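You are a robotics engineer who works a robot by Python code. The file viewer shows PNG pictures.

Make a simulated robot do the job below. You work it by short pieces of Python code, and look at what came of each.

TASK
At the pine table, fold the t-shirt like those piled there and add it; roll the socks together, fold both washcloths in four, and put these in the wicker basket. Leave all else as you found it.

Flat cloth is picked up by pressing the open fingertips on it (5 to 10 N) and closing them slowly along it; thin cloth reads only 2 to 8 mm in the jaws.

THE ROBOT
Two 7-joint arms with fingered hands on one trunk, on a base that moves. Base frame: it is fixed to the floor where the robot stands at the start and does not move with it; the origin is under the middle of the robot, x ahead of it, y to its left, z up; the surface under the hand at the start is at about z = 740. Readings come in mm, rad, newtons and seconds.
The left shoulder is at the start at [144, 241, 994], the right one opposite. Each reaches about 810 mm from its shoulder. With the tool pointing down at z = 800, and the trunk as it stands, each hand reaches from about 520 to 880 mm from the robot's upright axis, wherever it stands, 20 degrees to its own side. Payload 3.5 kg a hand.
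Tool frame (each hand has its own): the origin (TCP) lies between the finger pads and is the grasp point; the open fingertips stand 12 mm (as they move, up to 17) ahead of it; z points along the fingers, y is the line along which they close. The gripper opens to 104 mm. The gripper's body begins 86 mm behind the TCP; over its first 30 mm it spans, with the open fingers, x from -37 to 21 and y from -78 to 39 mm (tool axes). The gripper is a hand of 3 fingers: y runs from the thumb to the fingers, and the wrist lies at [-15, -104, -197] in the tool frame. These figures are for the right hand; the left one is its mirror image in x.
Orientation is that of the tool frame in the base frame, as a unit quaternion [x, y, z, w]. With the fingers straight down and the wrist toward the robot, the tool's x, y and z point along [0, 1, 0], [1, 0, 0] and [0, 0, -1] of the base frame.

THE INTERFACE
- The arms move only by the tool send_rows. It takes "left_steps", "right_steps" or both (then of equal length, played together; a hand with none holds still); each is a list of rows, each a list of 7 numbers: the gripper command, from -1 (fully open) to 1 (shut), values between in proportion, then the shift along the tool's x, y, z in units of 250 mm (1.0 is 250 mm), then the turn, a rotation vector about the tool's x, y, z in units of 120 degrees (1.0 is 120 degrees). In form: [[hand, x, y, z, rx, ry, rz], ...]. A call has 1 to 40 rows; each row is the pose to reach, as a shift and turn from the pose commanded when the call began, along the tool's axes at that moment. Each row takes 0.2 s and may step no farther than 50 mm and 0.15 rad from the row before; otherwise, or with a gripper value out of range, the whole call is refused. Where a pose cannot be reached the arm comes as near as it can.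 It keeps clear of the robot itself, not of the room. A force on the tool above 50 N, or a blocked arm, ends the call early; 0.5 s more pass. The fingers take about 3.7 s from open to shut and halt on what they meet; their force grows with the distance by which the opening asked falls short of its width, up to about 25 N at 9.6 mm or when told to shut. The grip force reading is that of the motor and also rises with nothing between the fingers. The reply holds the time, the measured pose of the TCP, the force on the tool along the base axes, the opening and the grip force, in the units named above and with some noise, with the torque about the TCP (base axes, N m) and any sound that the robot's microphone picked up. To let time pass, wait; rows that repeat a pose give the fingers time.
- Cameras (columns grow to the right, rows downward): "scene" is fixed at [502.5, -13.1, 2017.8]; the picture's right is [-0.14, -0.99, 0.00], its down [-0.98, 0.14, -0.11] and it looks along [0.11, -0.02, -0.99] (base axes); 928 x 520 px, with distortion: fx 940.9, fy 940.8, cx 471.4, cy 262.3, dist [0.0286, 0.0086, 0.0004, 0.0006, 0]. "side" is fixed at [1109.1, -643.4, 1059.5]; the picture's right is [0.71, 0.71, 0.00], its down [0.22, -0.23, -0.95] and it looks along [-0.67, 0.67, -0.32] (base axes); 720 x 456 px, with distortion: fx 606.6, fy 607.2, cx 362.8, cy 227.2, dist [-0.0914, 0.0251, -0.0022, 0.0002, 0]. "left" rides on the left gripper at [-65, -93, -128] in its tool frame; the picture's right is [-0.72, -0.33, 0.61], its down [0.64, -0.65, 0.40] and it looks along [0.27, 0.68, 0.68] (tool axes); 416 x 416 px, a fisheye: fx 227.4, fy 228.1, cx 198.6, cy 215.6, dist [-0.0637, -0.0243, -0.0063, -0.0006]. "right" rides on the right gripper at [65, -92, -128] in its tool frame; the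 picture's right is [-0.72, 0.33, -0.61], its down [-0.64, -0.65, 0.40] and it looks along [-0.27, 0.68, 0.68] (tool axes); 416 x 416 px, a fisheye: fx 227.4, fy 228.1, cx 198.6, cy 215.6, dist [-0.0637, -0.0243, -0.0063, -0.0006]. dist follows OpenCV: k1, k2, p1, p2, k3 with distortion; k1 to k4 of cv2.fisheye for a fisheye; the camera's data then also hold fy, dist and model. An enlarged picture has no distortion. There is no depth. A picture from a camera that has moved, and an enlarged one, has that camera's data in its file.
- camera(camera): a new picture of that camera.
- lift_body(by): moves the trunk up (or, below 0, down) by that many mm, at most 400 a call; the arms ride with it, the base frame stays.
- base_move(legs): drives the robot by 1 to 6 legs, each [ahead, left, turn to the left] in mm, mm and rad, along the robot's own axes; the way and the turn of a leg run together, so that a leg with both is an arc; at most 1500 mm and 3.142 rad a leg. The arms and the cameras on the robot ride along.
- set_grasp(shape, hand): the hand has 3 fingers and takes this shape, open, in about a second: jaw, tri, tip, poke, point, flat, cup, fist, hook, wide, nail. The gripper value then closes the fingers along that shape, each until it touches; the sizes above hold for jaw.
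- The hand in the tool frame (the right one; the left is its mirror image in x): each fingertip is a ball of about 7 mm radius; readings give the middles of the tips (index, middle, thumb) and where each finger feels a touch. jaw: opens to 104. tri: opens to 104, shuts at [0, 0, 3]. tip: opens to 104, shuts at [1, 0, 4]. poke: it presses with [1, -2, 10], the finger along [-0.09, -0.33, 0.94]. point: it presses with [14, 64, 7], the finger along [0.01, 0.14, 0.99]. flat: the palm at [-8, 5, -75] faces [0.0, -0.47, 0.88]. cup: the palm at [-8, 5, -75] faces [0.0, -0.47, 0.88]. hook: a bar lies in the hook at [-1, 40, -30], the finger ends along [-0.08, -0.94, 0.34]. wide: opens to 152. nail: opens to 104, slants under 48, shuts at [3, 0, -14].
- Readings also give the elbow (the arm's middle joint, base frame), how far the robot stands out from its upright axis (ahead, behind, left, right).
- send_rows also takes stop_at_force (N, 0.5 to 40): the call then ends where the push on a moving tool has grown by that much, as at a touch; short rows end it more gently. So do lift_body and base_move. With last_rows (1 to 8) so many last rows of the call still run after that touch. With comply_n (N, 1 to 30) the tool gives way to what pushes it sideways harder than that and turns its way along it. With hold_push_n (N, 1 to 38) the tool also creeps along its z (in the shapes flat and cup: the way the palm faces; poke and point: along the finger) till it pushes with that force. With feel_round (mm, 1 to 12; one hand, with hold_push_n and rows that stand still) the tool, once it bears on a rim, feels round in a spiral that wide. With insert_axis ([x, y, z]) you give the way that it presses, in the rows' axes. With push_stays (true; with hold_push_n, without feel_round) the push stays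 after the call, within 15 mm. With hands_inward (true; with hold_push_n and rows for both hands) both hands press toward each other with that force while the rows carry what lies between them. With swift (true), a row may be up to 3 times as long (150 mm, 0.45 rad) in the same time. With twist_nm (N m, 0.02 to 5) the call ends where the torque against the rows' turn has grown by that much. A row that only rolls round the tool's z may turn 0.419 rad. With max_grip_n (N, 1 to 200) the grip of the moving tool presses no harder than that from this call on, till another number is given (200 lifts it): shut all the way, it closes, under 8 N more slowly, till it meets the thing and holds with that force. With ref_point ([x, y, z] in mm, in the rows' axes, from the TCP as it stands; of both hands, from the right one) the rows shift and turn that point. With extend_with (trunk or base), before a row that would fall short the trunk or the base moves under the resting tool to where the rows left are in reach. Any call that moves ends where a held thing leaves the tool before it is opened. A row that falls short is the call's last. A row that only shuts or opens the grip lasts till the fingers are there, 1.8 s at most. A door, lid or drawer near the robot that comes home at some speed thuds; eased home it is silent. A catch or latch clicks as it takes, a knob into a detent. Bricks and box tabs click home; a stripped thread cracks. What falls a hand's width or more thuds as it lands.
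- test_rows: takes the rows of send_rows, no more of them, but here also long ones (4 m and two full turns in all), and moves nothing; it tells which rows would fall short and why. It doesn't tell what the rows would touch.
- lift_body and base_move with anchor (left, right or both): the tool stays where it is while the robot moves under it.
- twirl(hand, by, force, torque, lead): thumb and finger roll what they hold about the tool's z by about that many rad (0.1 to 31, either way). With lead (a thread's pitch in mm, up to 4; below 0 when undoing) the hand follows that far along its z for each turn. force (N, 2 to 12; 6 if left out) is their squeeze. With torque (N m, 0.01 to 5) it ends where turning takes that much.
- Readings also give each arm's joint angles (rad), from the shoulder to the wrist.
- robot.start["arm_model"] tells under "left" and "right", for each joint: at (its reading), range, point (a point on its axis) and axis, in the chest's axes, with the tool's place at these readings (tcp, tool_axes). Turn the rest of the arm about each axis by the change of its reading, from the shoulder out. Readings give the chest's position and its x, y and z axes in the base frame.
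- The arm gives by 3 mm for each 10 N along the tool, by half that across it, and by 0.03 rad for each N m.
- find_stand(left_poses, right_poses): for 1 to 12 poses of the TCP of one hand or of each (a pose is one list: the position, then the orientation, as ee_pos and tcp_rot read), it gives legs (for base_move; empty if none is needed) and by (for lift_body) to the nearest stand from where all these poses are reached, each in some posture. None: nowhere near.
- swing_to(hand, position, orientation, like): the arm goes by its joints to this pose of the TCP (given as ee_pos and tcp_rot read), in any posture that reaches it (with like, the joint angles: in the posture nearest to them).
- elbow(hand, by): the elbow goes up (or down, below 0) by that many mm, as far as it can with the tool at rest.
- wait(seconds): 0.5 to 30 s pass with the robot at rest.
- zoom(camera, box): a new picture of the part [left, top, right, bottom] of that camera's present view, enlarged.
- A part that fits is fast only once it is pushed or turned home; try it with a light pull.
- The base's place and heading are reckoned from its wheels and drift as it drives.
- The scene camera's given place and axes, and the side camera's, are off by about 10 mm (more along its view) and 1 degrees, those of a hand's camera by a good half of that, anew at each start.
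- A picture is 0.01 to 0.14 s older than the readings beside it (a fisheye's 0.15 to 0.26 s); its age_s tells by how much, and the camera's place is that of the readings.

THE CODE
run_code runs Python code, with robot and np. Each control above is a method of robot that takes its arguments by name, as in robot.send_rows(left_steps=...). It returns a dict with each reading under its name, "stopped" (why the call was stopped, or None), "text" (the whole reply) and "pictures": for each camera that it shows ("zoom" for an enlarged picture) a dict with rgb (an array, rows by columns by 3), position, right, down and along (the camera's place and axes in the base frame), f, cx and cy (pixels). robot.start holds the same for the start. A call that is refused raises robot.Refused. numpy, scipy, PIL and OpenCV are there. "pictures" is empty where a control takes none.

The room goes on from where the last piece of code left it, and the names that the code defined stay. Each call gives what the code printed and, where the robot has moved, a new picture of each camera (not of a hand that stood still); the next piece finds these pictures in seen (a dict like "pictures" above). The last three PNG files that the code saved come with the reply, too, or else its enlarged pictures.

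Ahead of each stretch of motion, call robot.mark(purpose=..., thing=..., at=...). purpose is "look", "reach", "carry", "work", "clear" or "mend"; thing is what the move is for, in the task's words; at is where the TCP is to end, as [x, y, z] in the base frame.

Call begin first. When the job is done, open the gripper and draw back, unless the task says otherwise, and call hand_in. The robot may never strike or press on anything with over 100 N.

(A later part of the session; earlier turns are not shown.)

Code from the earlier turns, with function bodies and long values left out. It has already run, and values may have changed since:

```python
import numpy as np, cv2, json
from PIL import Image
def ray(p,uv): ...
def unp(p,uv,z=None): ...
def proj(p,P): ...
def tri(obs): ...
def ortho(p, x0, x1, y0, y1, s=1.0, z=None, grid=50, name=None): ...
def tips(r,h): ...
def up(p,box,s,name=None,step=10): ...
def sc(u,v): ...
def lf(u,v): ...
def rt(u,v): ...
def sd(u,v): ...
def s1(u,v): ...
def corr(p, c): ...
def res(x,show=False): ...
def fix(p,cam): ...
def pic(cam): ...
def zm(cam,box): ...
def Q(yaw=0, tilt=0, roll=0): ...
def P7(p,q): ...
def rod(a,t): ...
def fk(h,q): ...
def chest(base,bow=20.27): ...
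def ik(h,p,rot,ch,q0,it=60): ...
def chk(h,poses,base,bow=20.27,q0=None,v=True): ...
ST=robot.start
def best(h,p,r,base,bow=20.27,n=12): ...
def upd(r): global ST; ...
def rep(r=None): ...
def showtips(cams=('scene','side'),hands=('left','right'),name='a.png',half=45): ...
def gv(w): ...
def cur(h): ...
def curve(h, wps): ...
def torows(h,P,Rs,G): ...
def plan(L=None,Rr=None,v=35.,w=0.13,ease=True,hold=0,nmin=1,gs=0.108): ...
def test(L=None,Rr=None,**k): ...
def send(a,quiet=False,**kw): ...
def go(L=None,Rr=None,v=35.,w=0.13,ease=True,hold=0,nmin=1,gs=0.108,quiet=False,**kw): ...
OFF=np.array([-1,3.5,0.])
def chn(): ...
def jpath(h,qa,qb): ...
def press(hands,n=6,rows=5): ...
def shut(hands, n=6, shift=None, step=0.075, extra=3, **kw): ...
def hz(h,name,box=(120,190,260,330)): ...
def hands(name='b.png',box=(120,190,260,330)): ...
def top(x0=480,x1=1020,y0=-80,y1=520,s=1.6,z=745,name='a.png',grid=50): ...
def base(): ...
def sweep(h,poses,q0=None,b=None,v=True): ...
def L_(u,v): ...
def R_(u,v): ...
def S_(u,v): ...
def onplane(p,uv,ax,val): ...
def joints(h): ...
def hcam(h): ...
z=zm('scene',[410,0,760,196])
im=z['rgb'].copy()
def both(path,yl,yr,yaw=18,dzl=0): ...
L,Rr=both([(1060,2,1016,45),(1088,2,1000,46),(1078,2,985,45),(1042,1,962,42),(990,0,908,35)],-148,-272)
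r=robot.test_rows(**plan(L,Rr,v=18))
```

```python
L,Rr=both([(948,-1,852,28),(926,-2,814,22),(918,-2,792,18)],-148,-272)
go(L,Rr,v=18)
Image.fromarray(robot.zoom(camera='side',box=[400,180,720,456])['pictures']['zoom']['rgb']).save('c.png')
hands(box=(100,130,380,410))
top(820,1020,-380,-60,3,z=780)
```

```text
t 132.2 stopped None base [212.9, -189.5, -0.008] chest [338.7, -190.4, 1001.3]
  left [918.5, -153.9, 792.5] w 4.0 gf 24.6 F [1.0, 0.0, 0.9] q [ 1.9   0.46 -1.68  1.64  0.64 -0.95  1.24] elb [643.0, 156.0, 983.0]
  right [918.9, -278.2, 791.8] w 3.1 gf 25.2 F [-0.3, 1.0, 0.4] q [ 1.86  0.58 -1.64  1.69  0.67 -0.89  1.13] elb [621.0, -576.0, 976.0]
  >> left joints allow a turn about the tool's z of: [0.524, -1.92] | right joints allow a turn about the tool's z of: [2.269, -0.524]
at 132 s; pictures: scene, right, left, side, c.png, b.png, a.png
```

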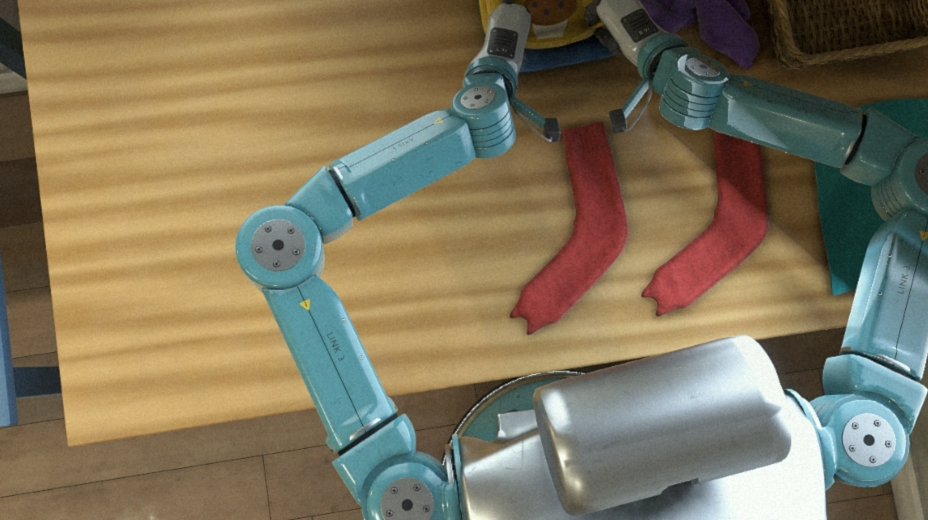

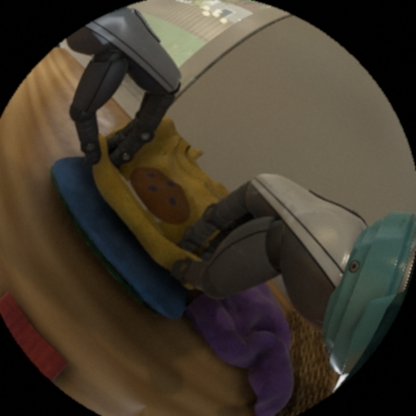

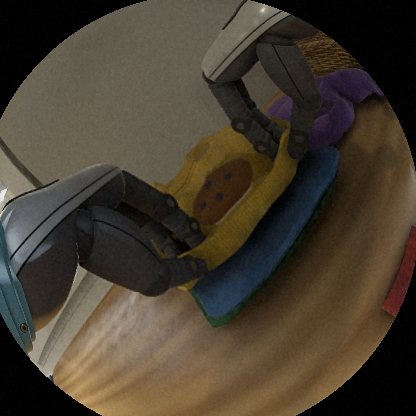

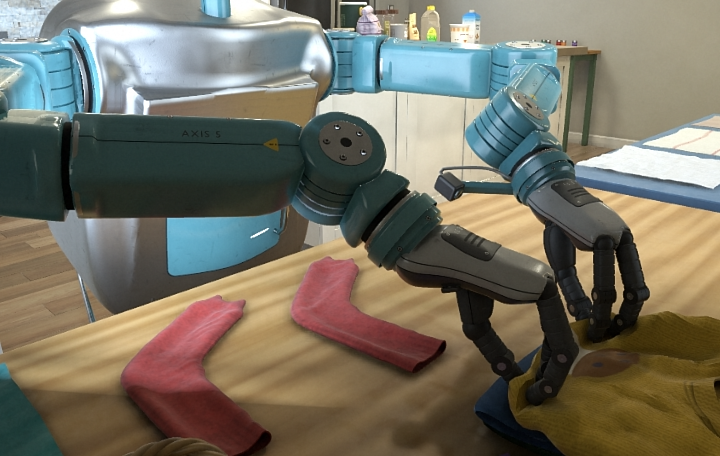

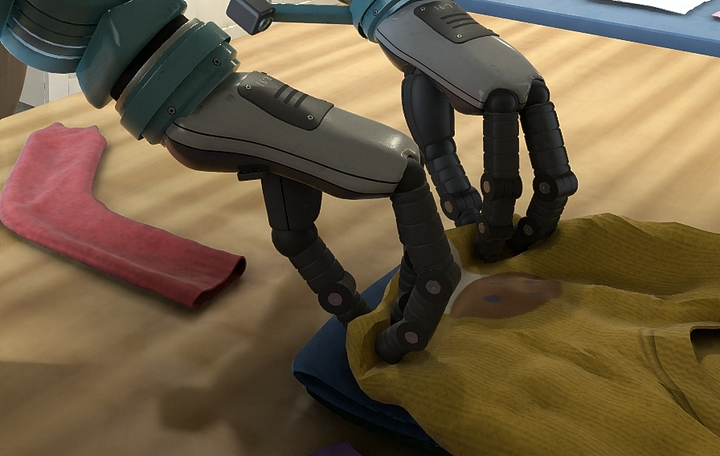

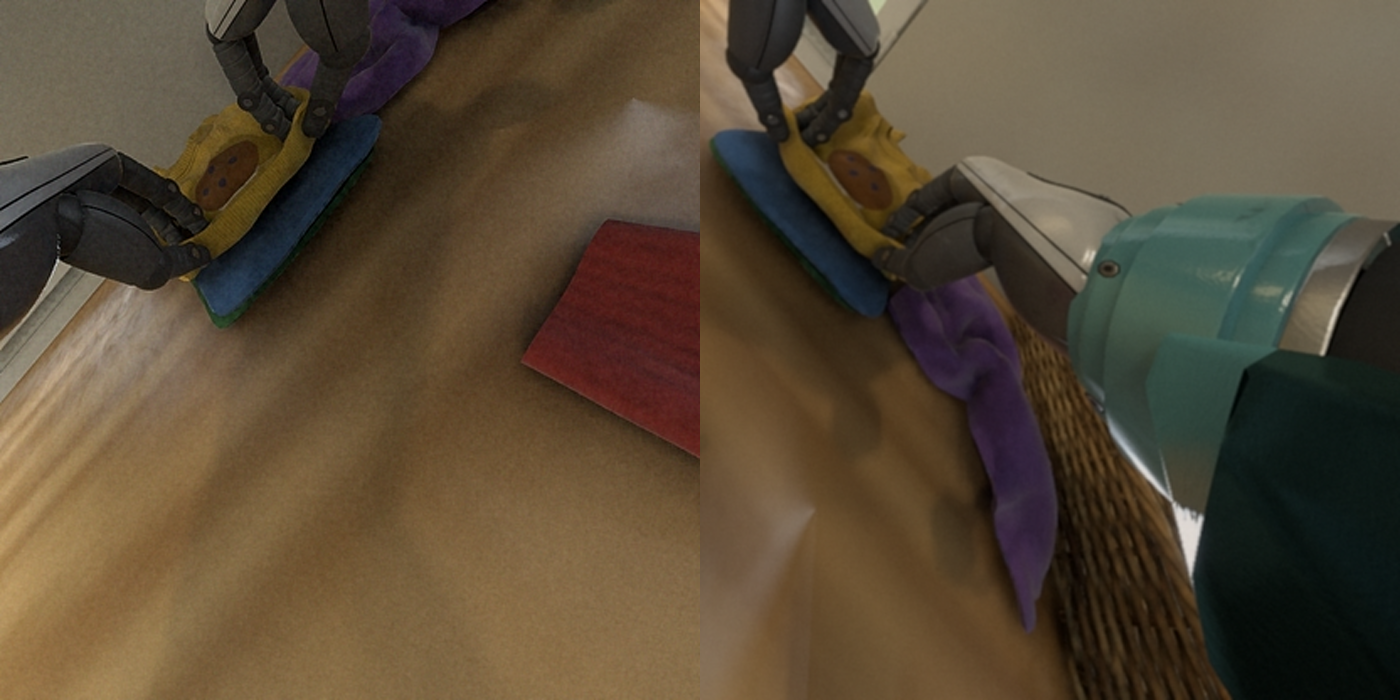

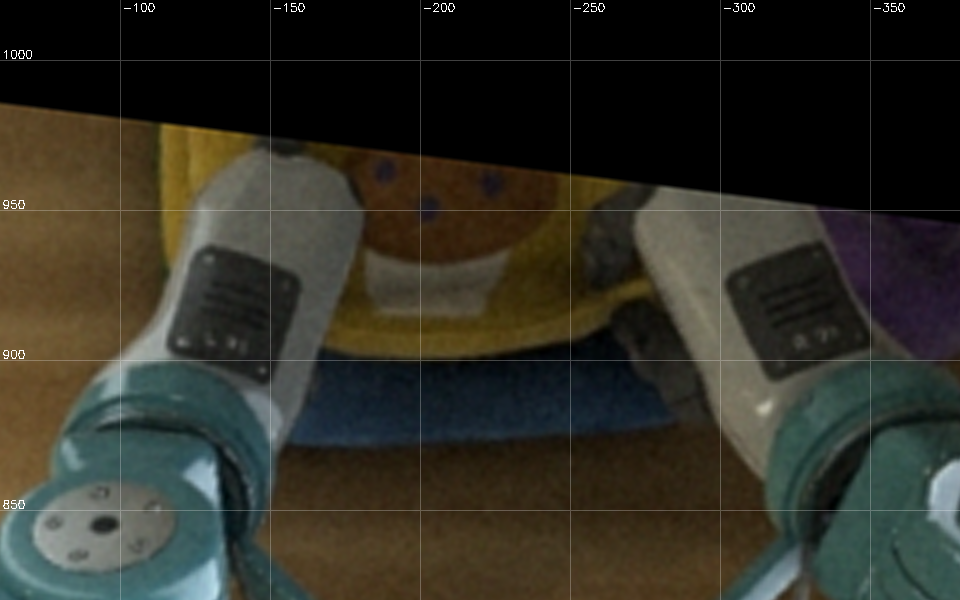

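```python
go(L=[([906,-149,788],Q(-18,16))],Rr=[([906,-273,788],Q(18,16))],v=8,quiet=True)
robot.mark(purpose='clear',thing='folded t-shirt on the pile',at=[880,-300,890])
go(L=[([893,-145,787],Q(-18,10),gv(34))],Rr=[([893,-277,787],Q(18,10),gv(34))],hold=1,quiet=True)
go(L=[([888,-143,815],Q(-18,8)),([905,-110,880],Q(-22,4))],Rr=[([888,-279,815],Q(18,8)),([905,-310,880],Q(22,4))],v=28)
Image.fromarray(robot.zoom(camera='side',box=[440,280,720,456])['pictures']['zoom']['rgb']).save('c.png')
hands(box=(100,100,330,330))
Image.fromarray(np.hstack([ortho(hcam(h),820,1200,-520,-50,1.5,z=782) for h in('left','right')])).save('a.png')
```

```text
t 137.4 stopped None base [212.9, -189.5, -0.008] chest [339.1, -190.3, 1000.4]
  left [906.5, -112.9, 879.6] w 33.2 gf 0.0 F [0.4, 0.0, 0.0] q [ 2.1   0.5  -1.59  1.52  1.26 -1.09  0.74] elb [635.0, 168.0, 1043.0]
  right [905.7, -312.9, 880.7] w 33.8 gf 0.1 F [-0.6, 0.1, -0.5] q [ 2.09  0.6  -1.56  1.55  1.29 -1.08  0.65] elb [617.0, -579.0, 1037.0]
  >> left joints allow a turn about the tool's z of: [1.396, -1.745] | right joints allow a turn about the tool's z of: [1.92, -1.396]
at 137 s; pictures: scene, right, left, side, c.png, b.png, a.png
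```

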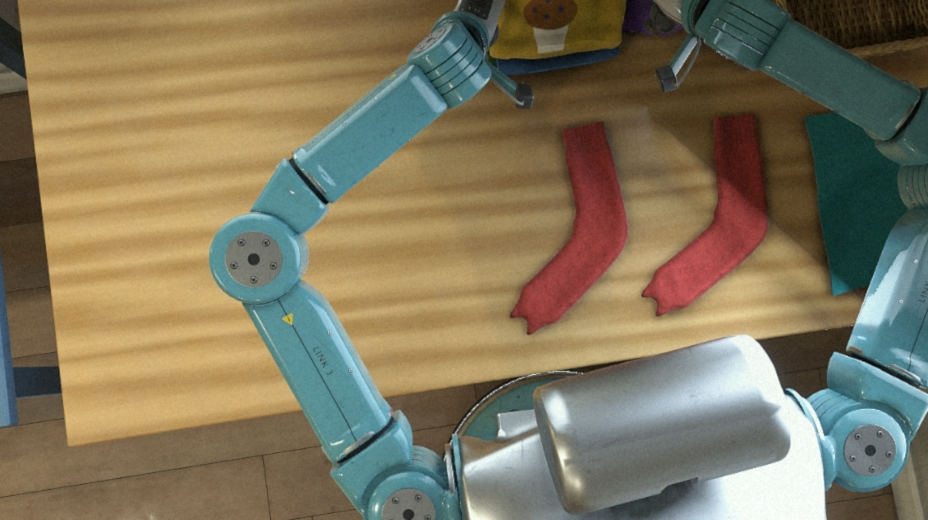

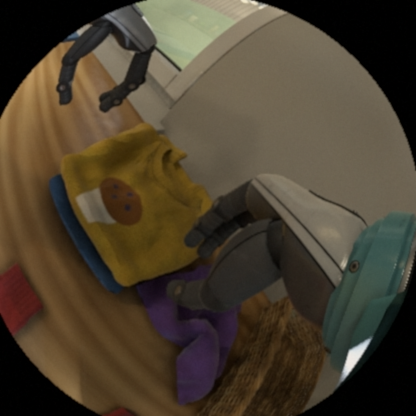

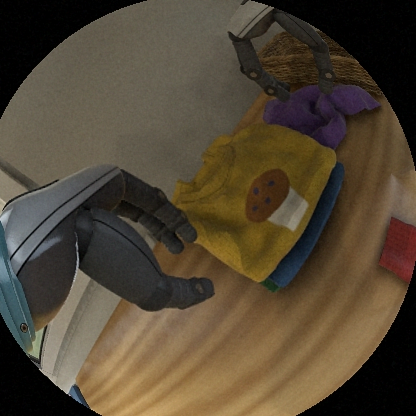

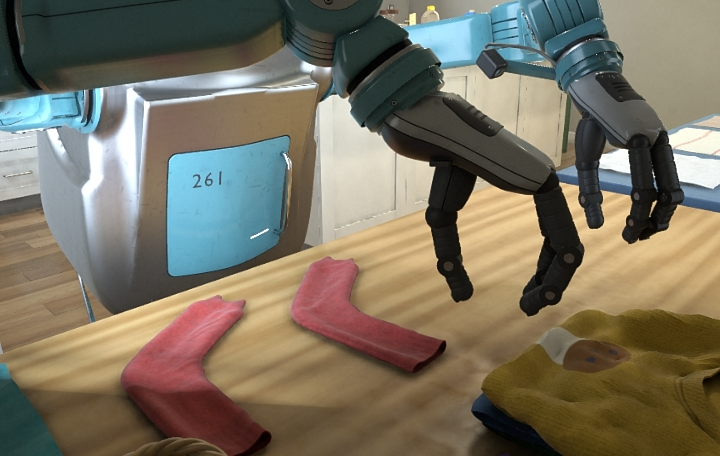

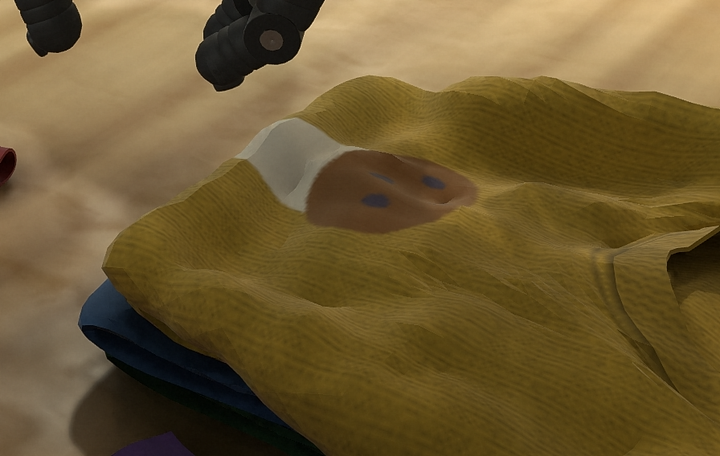

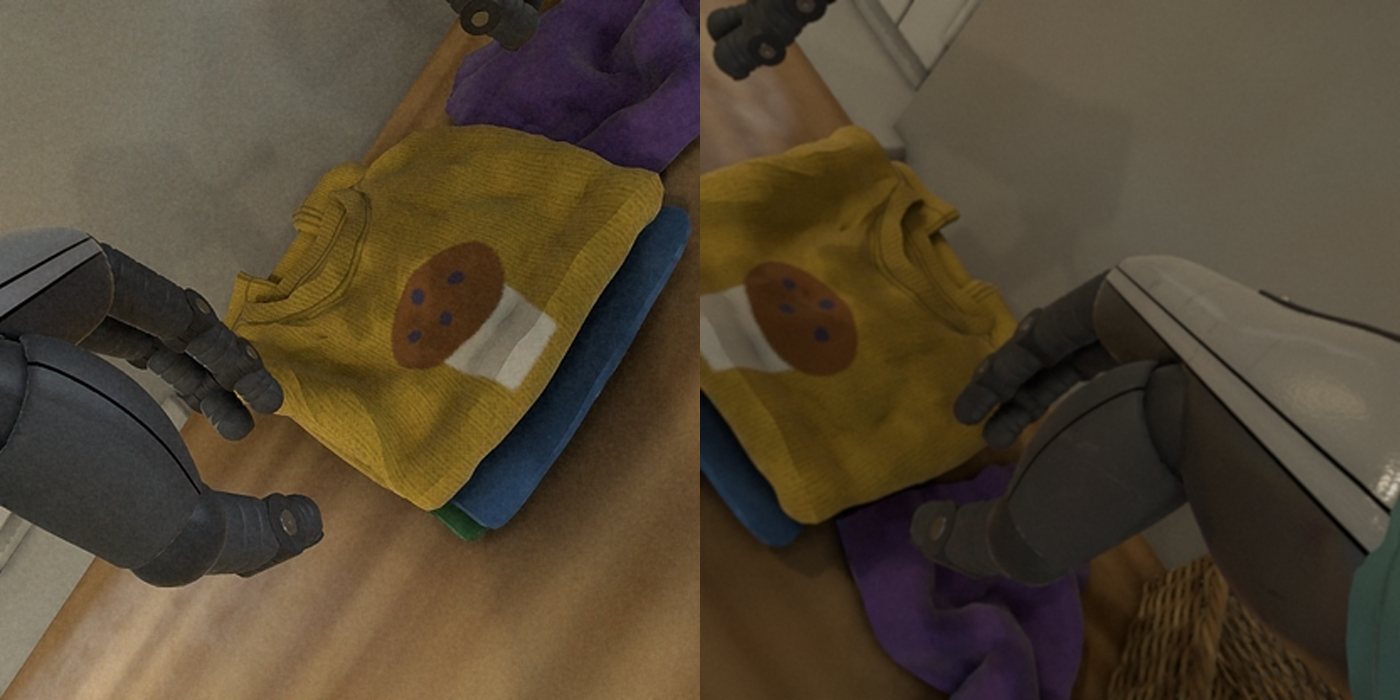

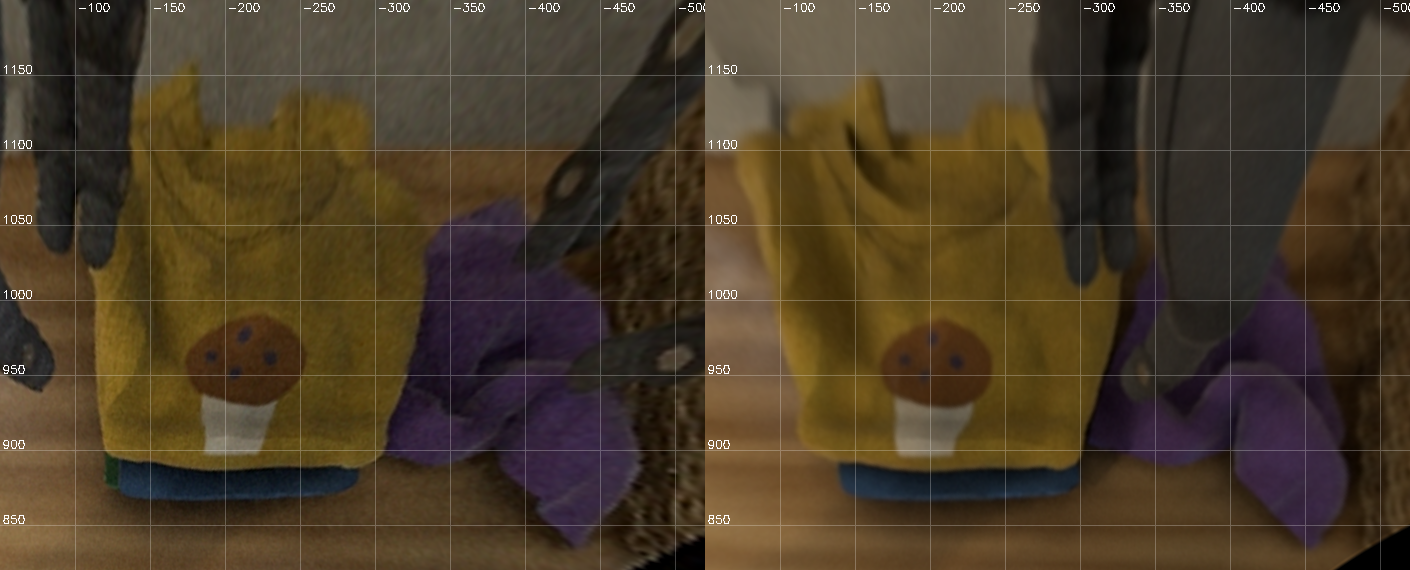

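```python
def hzm(h,box):
    p=zm(h,box); p['position']=p['position']+OFF; return p
def bright(im,g=0.6): return (255*(im/255.)**g).astype(np.uint8)
def big(p,n=900,g=0.6): return cv2.resize(bright(p['rgb'],g),(n,n),interpolation=cv2.INTER_CUBIC)
zl=hzm('left',[165,105,355,295]); zr=hzm('right',[45,110,235,300])
Image.fromarray(np.hstack([big(zl),big(zr)])).save('a.png')
Image.fromarray(bright(robot.zoom(camera='side',box=[460,290,720,456])['pictures']['zoom']['rgb'])).save('c.png')
```

```text
at 137 s; pictures: a.png, c.png
```

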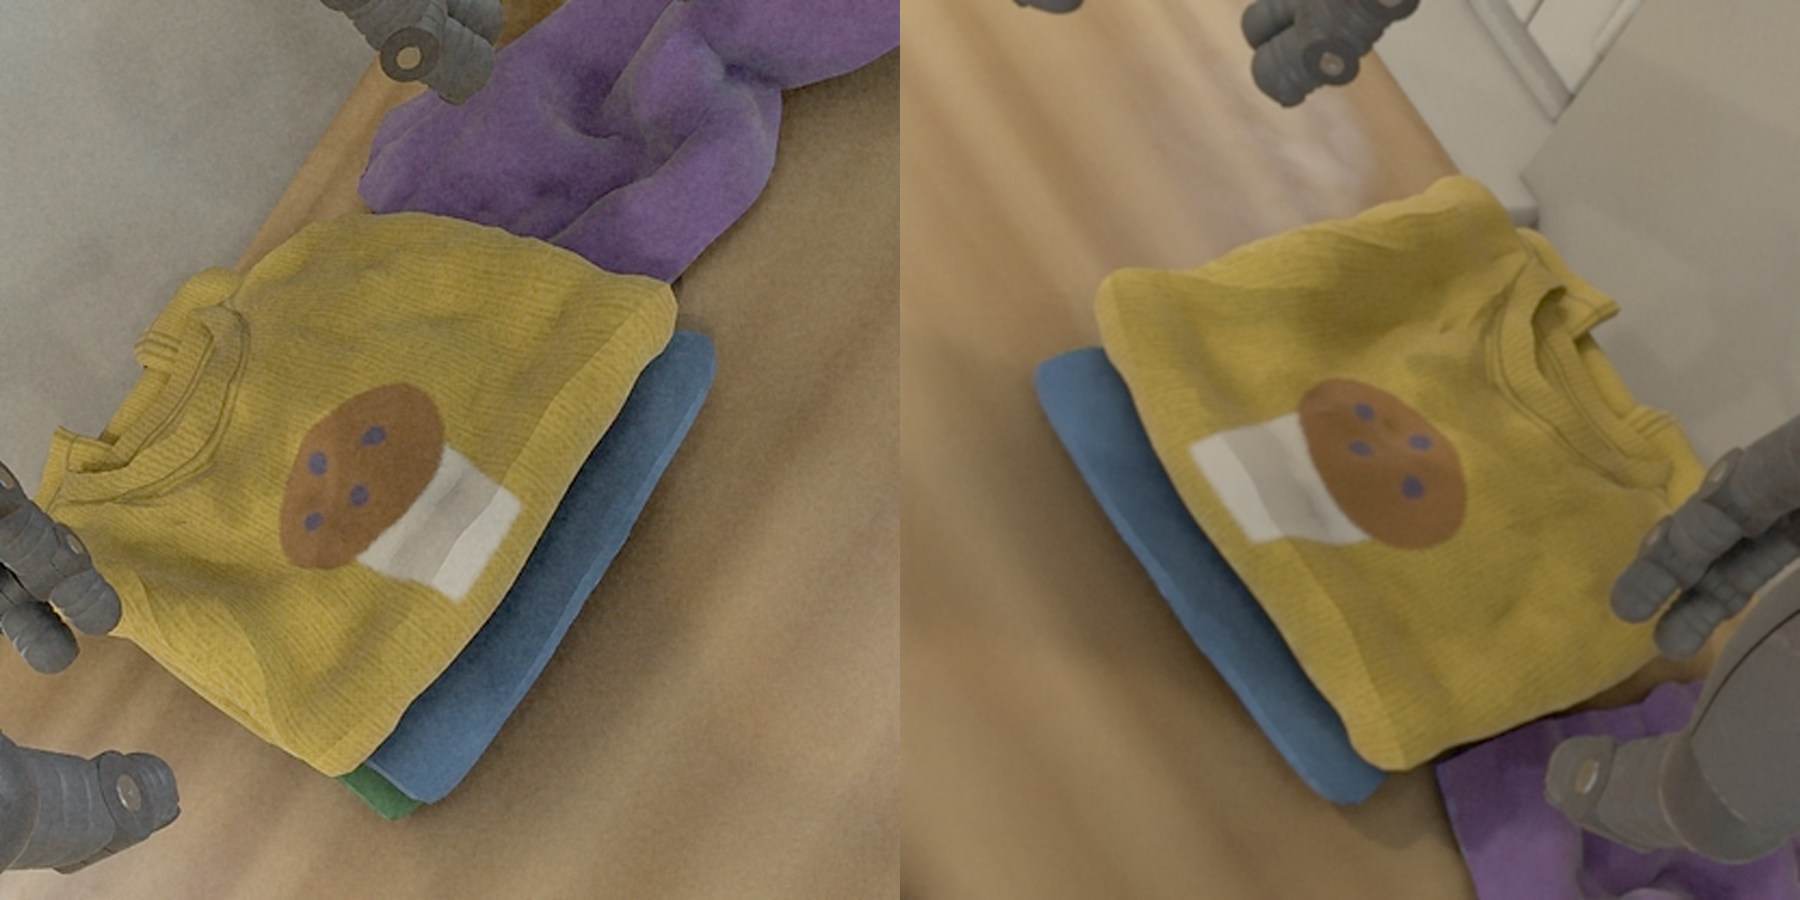

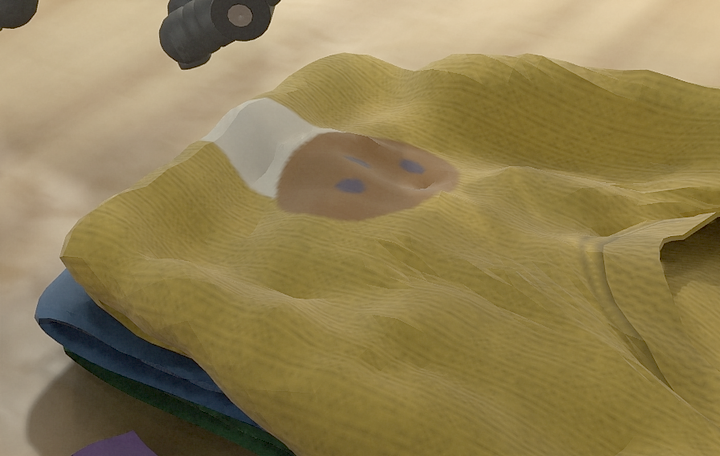

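```python
k=416/900
def T2(a,b): 
    X,e=tri([(zl,np.array(a)*k),(zr,(np.array(b)-[900,0])*k)]); return np.round(X),e
for n,a,b in [('near-left',(335,775),(1105,280)),('near-right',(675,288),(1400,768)),('print l',(458,600),(1192,447)),('print r',(520,500),(1250,540)),('dot',(360,495),(1360,447)),('hem flap l',(57,428),(1617,308)),('hem flap r',(137,348),(1640,408)),('blue nl',(430,800),(1040,372)),('blue nr',(712,345),(1350,802)),('neck r',(235,305),(1668,490))]:
    print(n,*T2(a,b))
for uv in [(1400,768),(1500,730),(1600,685),(1660,650)]: print('right edge',unp(zr,(np.array(uv)-[900,0])*k,768)[0].round(),unp(zr,(np.array(uv)-[900,0])*k,778)[0].round())
for uv in [(600,268),(500,228),(400,213),(320,225),(260,262)]: print('right edge from left',unp(zl,np.array(uv)*k,778)[0].round())
for uv in [(335,775),(220,700),(115,635)]: print('left edge',unp(zl,np.array(uv)*k,780)[0].round())
for uv in [(1250,240),(1350,215),(1460,178)]: print('left edge from right',unp(zr,(np.array(uv)-[900,0])*k,795)[0].round())
```

```text
near-left [ 899. -121.  787.] [2.9, 2.9]
near-right [ 893. -300.  786.] [0.5, 0.5]
print l [ 893. -184.  791.] [0.6, 0.6]
print r [ 892. -218.  793.] [0.5, 0.5]
dot [ 940. -202.  795.] [0.4, 0.4]
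hem flap l [1116. -176.  803.] [0.6, 0.6]
hem flap r [1088. -229.  804.] [4.6, 4.6]
blue nl [ 882. -130.  758.] [0.7, 0.7]
blue nr [ 886. -300.  759.] [0.7, 0.7]
neck r [1072. -271.  792.] [3.5, 3.5]
right edge [ 902. -301.  768.] [ 898. -300.  778.]
right edge [ 941. -312.  768.] [ 934. -311.  778.]
right edge [ 992. -324.  768.] [ 984. -322.  778.]
right edge [1034. -330.  768.] [1023. -328.  778.]
right edge from left [ 923. -312.  778.]
right edge from left [ 969. -328.  778.]
right edge from left [1021. -335.  778.]
right edge from left [1064. -328.  778.]
right edge from left [1087. -305.  778.]
left edge [ 900. -120.  780.]
left edge [ 952. -116.  780.]
left edge [1018. -110.  780.]
left edge from right [ 952. -114.  795.]
left edge from right [1001. -105.  795.]
left edge from right [1079.  -85.  795.]
at 137 s; pictures: none, as the robot has not moved
```

```python
zs=zm('side',[460,290,720,456])
for uv,y in [((62,260),-300),((130,325),-306),((200,365),-312),((250,420),-318),((297,456),-322)]: print(onplane(zs,uv,1,y).round())
for uv,y in [((340,55),-130),((500,55),-122),((700,88),-112)]: print('left ridge',onplane(zs,uv,1,y).round())
print(onplane(zs,(40,320),1,-300),onplane(zs,(250,425),1,-297))
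Image.fromarray(bright(ortho(hcam('right'),820,1200,-620,-250,2.2,z=755))).save('a.png')
```

```text
[ 896. -300.  788.]
[ 923. -306.  782.]
[ 948. -312.  785.]
[ 966. -318.  781.]
[ 981. -322.  781.]
left ridge [ 900. -130.  795.]
left ridge [ 951. -122.  811.]
left ridge [1009. -112.  815.]
[ 889.347 -300.     763.956] [ 956.781 -297.     762.367]
at 137 s; pictures: a.png
```

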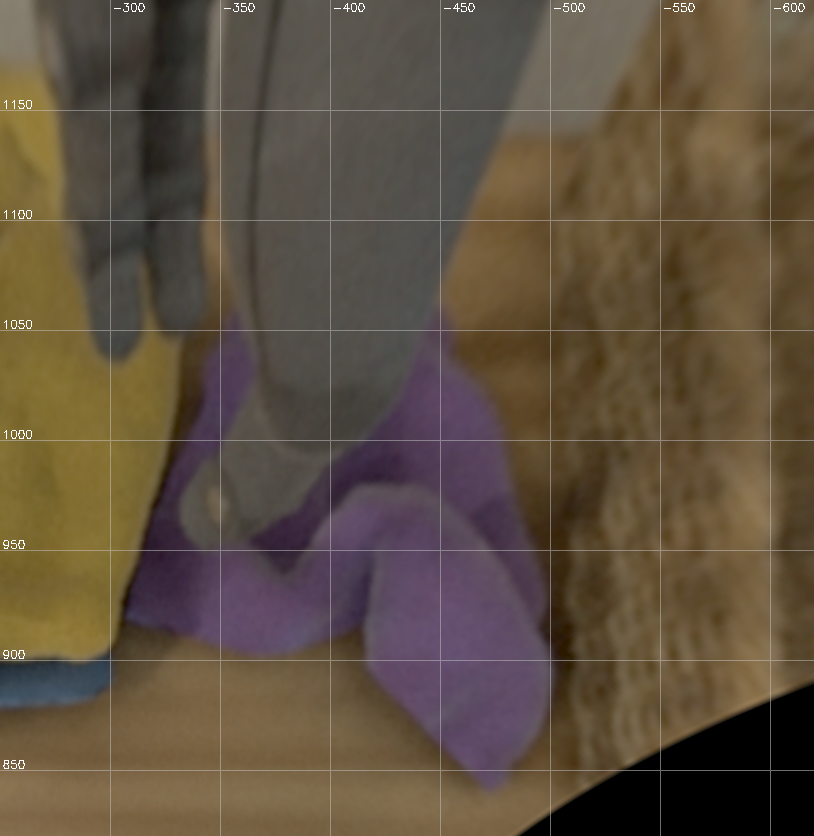

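```python
L=[([975,-122,862],Q(-17,1),gv(52)),([1008,-126,835],Q(-14,0),gv(56)),([1010,-138,794],Q(-14,0))]
Rr=[([970,-345,860],Q(8,0),gv(46)),([1012,-358,825],Q(0,0),gv(50)),([1014,-354,784],Q(0,0))]
r=robot.test_rows(**plan(L,Rr,v=25)); print(r['text'])
if 'every row' in r['text']:
    robot.mark(purpose='work',thing='folded t-shirt (tuck its side in)',at=[1014,-297,786])
    go(L,Rr,v=25)
    Image.fromarray(bright(robot.zoom(camera='side',box=[460,290,720,456])['pictures']['zoom']['rgb'])).save('c.png')
    hands(box=(60,120,330,390))
```

```text
every row is in reach
left fingertips at the last pose, as now bent (base frame): [[1033.0, -153.0, 790.0], [1037.0, -137.0, 790.0], [987.0, -135.0, 791.0]]
right fingertips at the last pose, as now bent (base frame): [[1039.0, -352.0, 779.0], [1039.0, -369.0, 779.0], [990.0, -358.0, 780.0]]
t 139.7 stopped None base [212.9, -189.5, -0.008] chest [338.5, -190.4, 1001.4]
  left [1010.7, -141.4, 794.7] w 54.4 gf 0.0 F [0.0, 0.3, 2.7] q [ 1.92  0.   -1.56  0.55  1.33 -0.96  0.38] elb [661.0, 20.0, 993.0]
  right [1014.6, -357.5, 783.4] w 49.1 gf 0.0 F [0.1, -0.3, 0.2] q [ 1.91  0.26 -1.61  0.78  1.23 -0.99  0.62] elb [654.0, -483.0, 990.0]
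  >> left joints allow a turn about the tool's z of: [0.175, -0.349] | right joints allow a turn about the tool's z of: [0.524, -0.524]
at 140 s; pictures: scene, right, left, side, c.png, b.png
```

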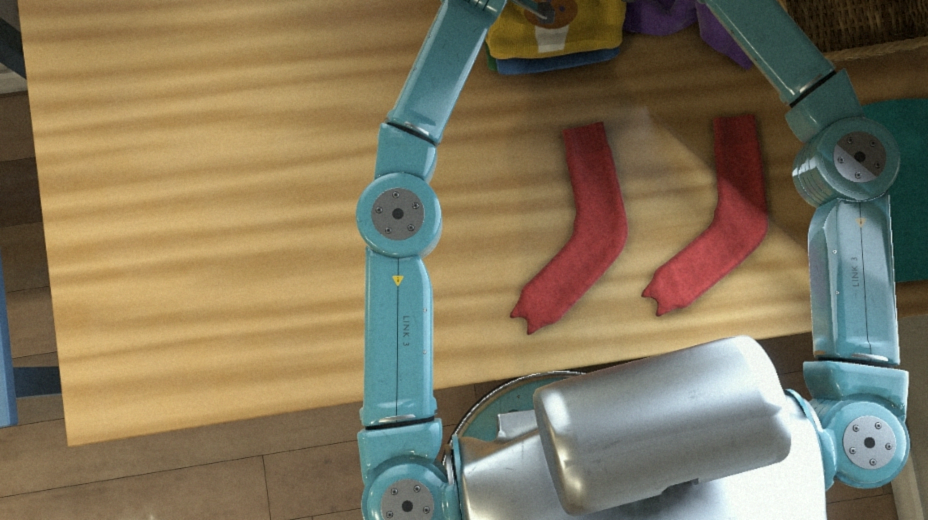

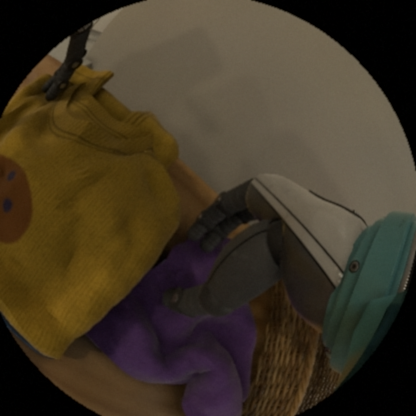

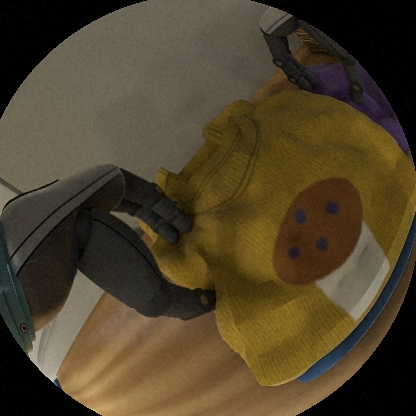

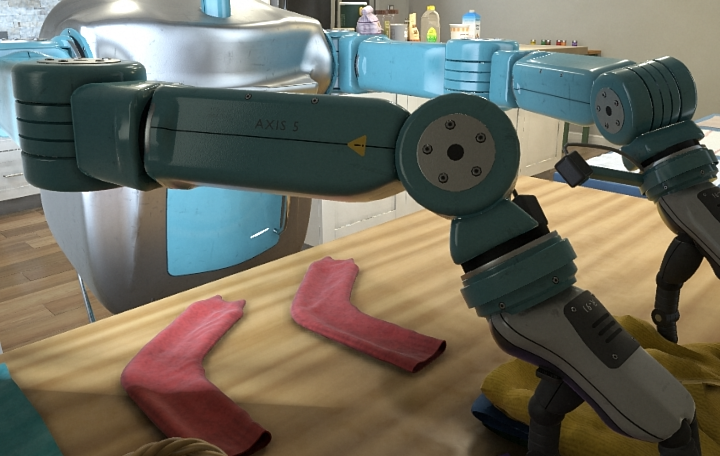

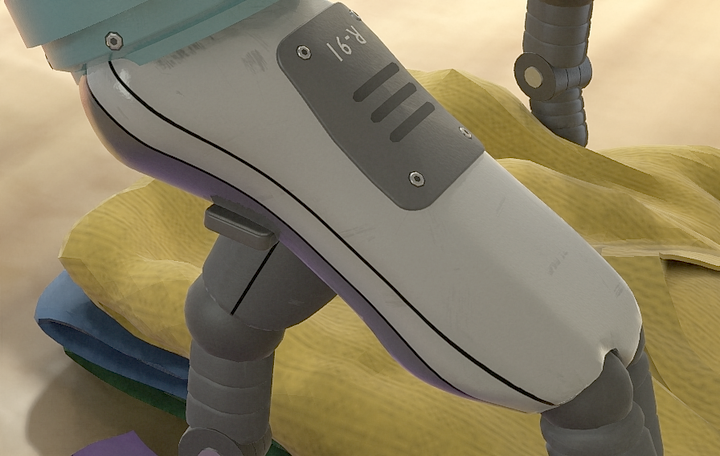

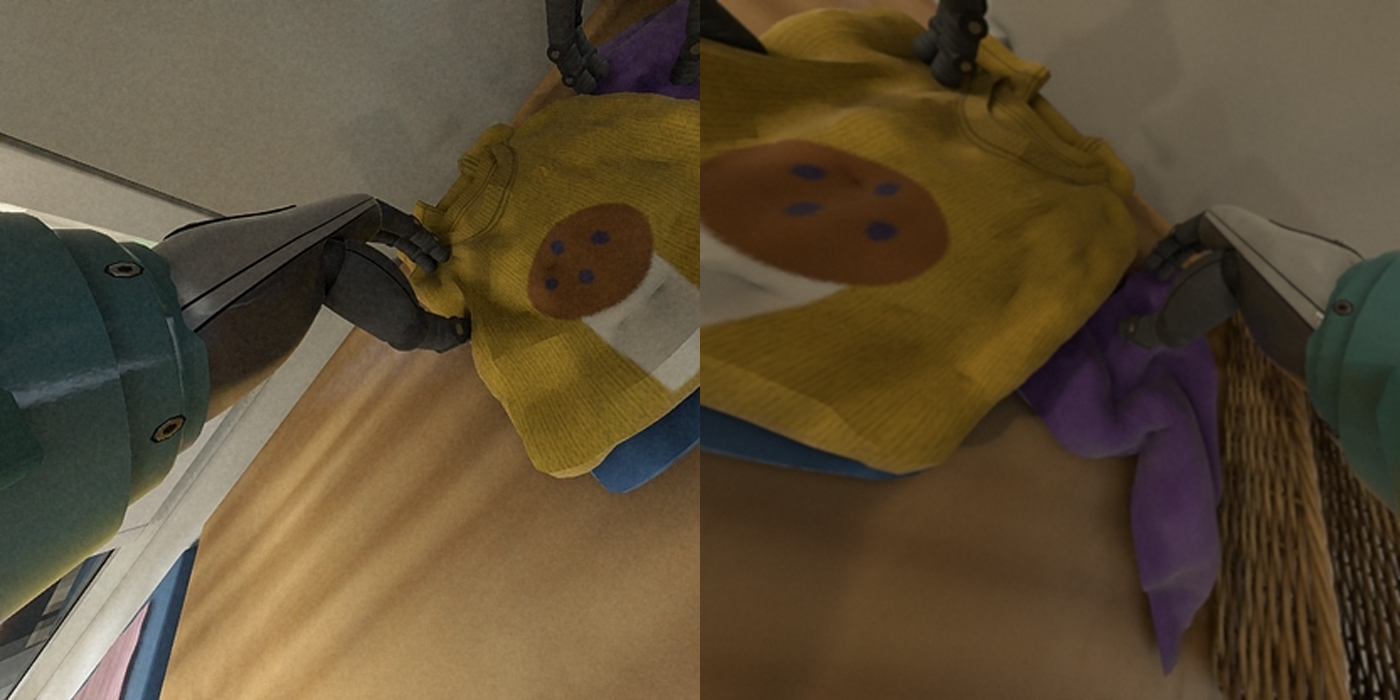

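```python
go(Rr=[([1014,-325,783],Q(0,0)),([1014,-296,787],Q(0,0))],v=9,stop_at_force=4)
Image.fromarray(bright(robot.zoom(camera='side',box=[460,290,720,456])['pictures']['zoom']['rgb'])).save('c.png')
Image.fromarray(np.hstack([big(hzm('left',[170,60,400,290])),big(hzm('right',[40,110,270,340]))])).save('a.png')
```

```text
t 142.8 stopped None base [212.9, -189.5, -0.008] chest [339.0, -190.4, 1000.7]
  left [1010.7, -141.8, 794.0] w 45.4 gf 3.8 F [0.1, 0.0, 0.8] q [ 1.92  0.   -1.57  0.56  1.33 -0.96  0.38] elb [661.0, 20.0, 992.0]
  right [1015.5, -299.8, 786.9] w 49.1 gf 0.0 F [-0.3, -1.0, -0.1] q [ 1.93  0.1  -1.63  0.65  1.24 -1.    0.66] elb [659.0, -434.0, 993.0]
  >> right joints allow a turn about the tool's z of: [0.349, -0.524]
at 144 s; pictures: scene, right, left, side, c.png, a.png
```

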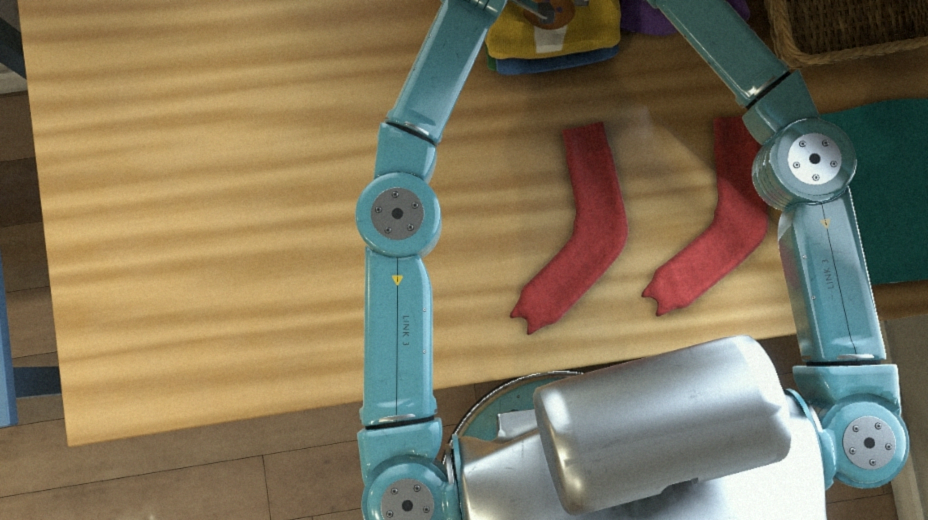

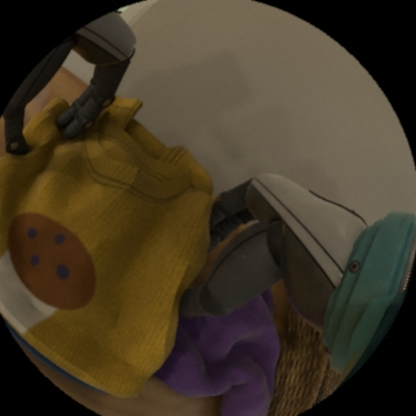

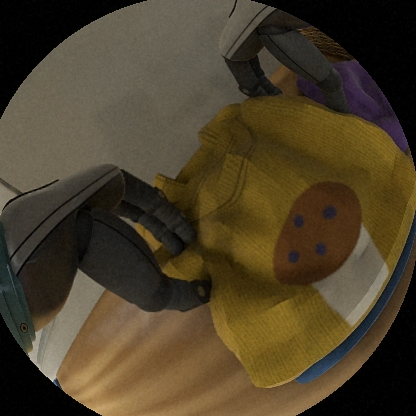

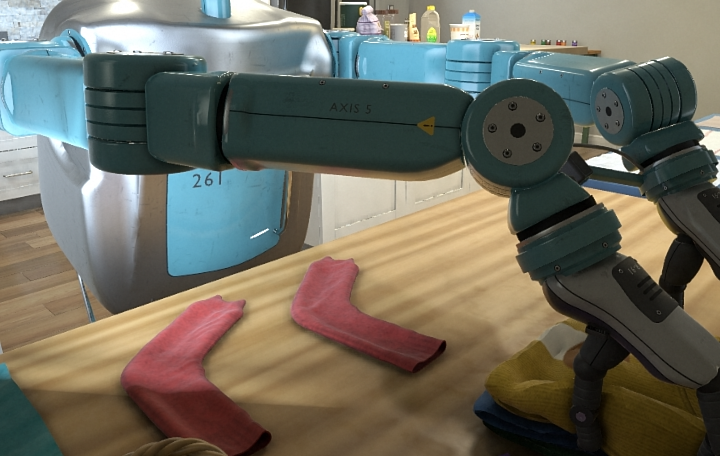

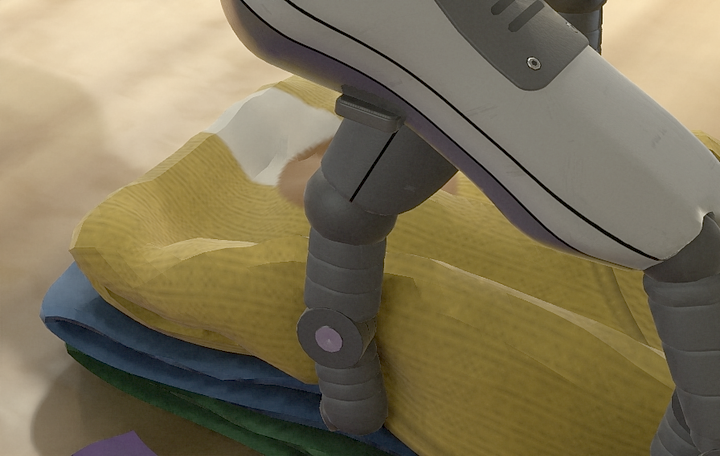

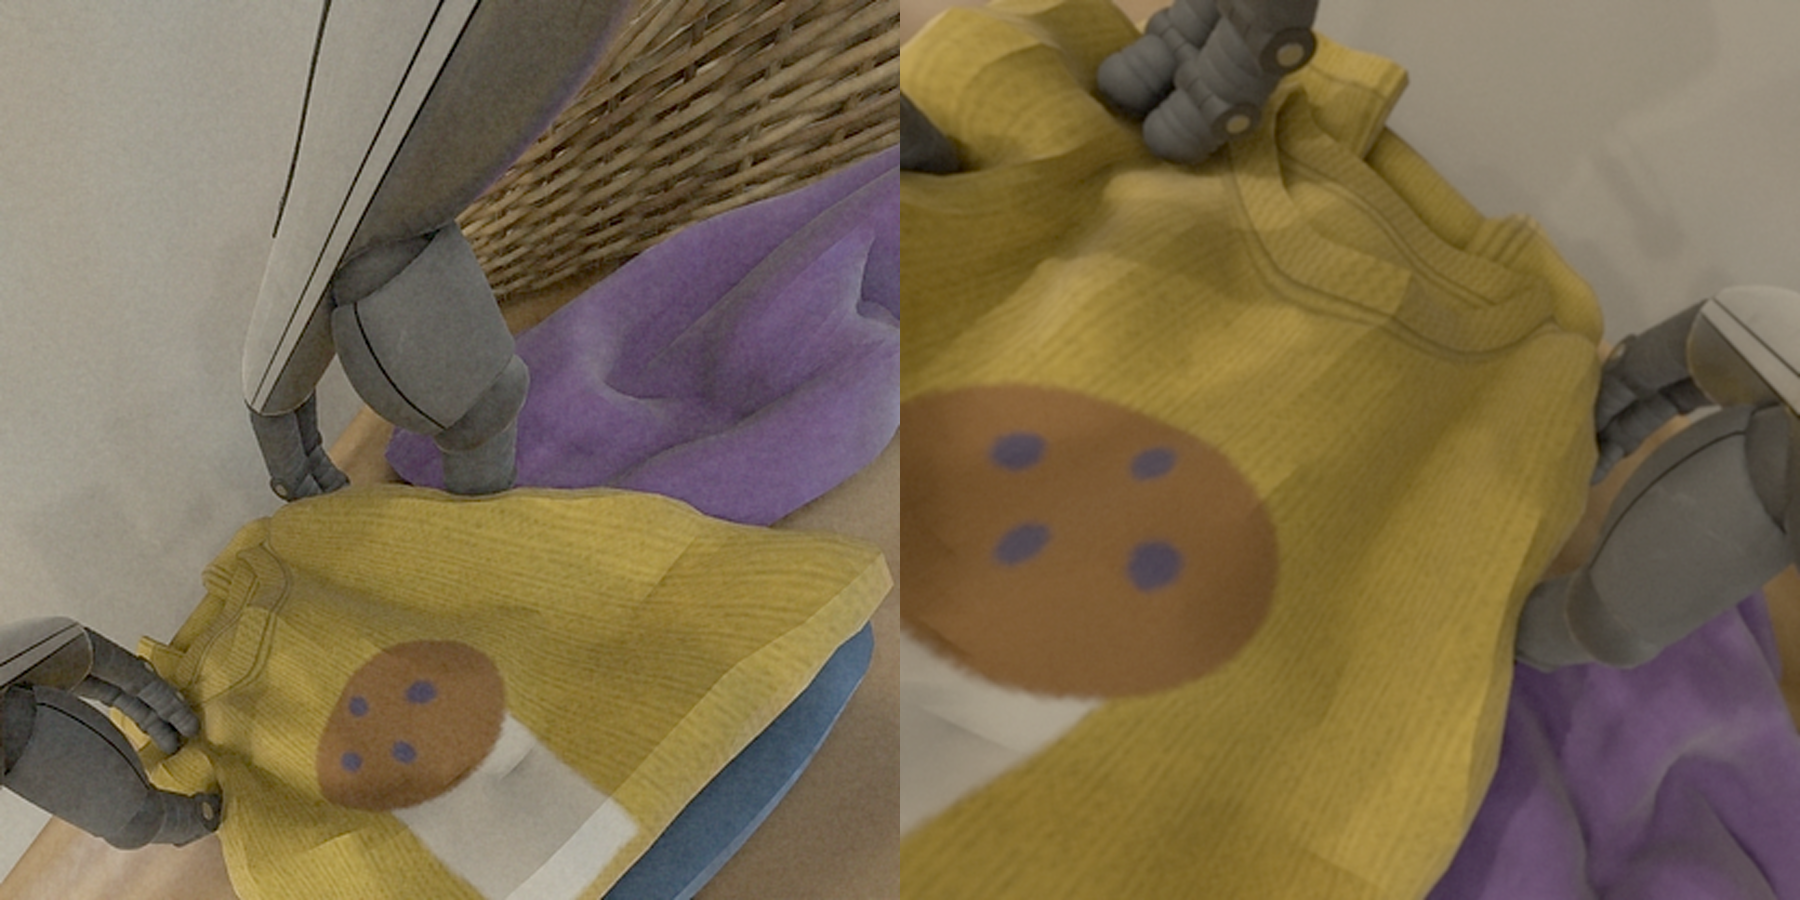

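```python
go(L=[([1010,-138,795],None,gv(60))],Rr=[([1014,-288,788],Q(0,0))],v=6,quiet=True,hold=1)
robot.mark(purpose='clear',thing='folded t-shirt on the pile',at=[930,-350,880])
go(L=[([1008,-137,825],Q(-14,0)),([975,-110,865],Q(-20,0)),([935,-85,885],Q(-26,0))],Rr=[([1014,-325,792],Q(0,0)),([985,-348,850],Q(8,0)),([935,-345,885],Q(22,0))],v=28)
Image.fromarray(bright(robot.zoom(camera='side',box=[460,290,720,456])['pictures']['zoom']['rgb'])).save('c.png')
zl=hzm('left',[165,105,375,315]); zr=hzm('right',[25,100,235,310])
Image.fromarray(np.hstack([big(zl),big(zr)])).save('a.png')
Image.fromarray(bright(np.hstack([ortho(hcam(h),820,1200,-420,-20,1.8,z=788) for h in('left','right')]))).save('b.png')
```

```text
t 147.9 stopped None base [212.9, -189.5, -0.008] chest [339.0, -190.4, 1000.8]
  left [936.4, -87.9, 884.9] w 58.8 gf 0.0 F [0.2, -0.7, 0.1] q [ 2.08  0.45 -1.52  1.26  1.42 -1.12  0.41] elb [641.0, 154.0, 1038.0]
  right [935.5, -347.5, 885.1] w 50.0 gf 0.0 F [0.7, -0.3, -0.3] q [ 2.07  0.55 -1.52  1.3   1.41 -1.13  0.4 ] elb [624.0, -567.0, 1036.0]
  >> left joints allow a turn about the tool's z of: [0.873, -1.571] | right joints allow a turn about the tool's z of: [1.745, -0.873]
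at 148 s; pictures: scene, right, left, side, c.png, a.png, b.png
```

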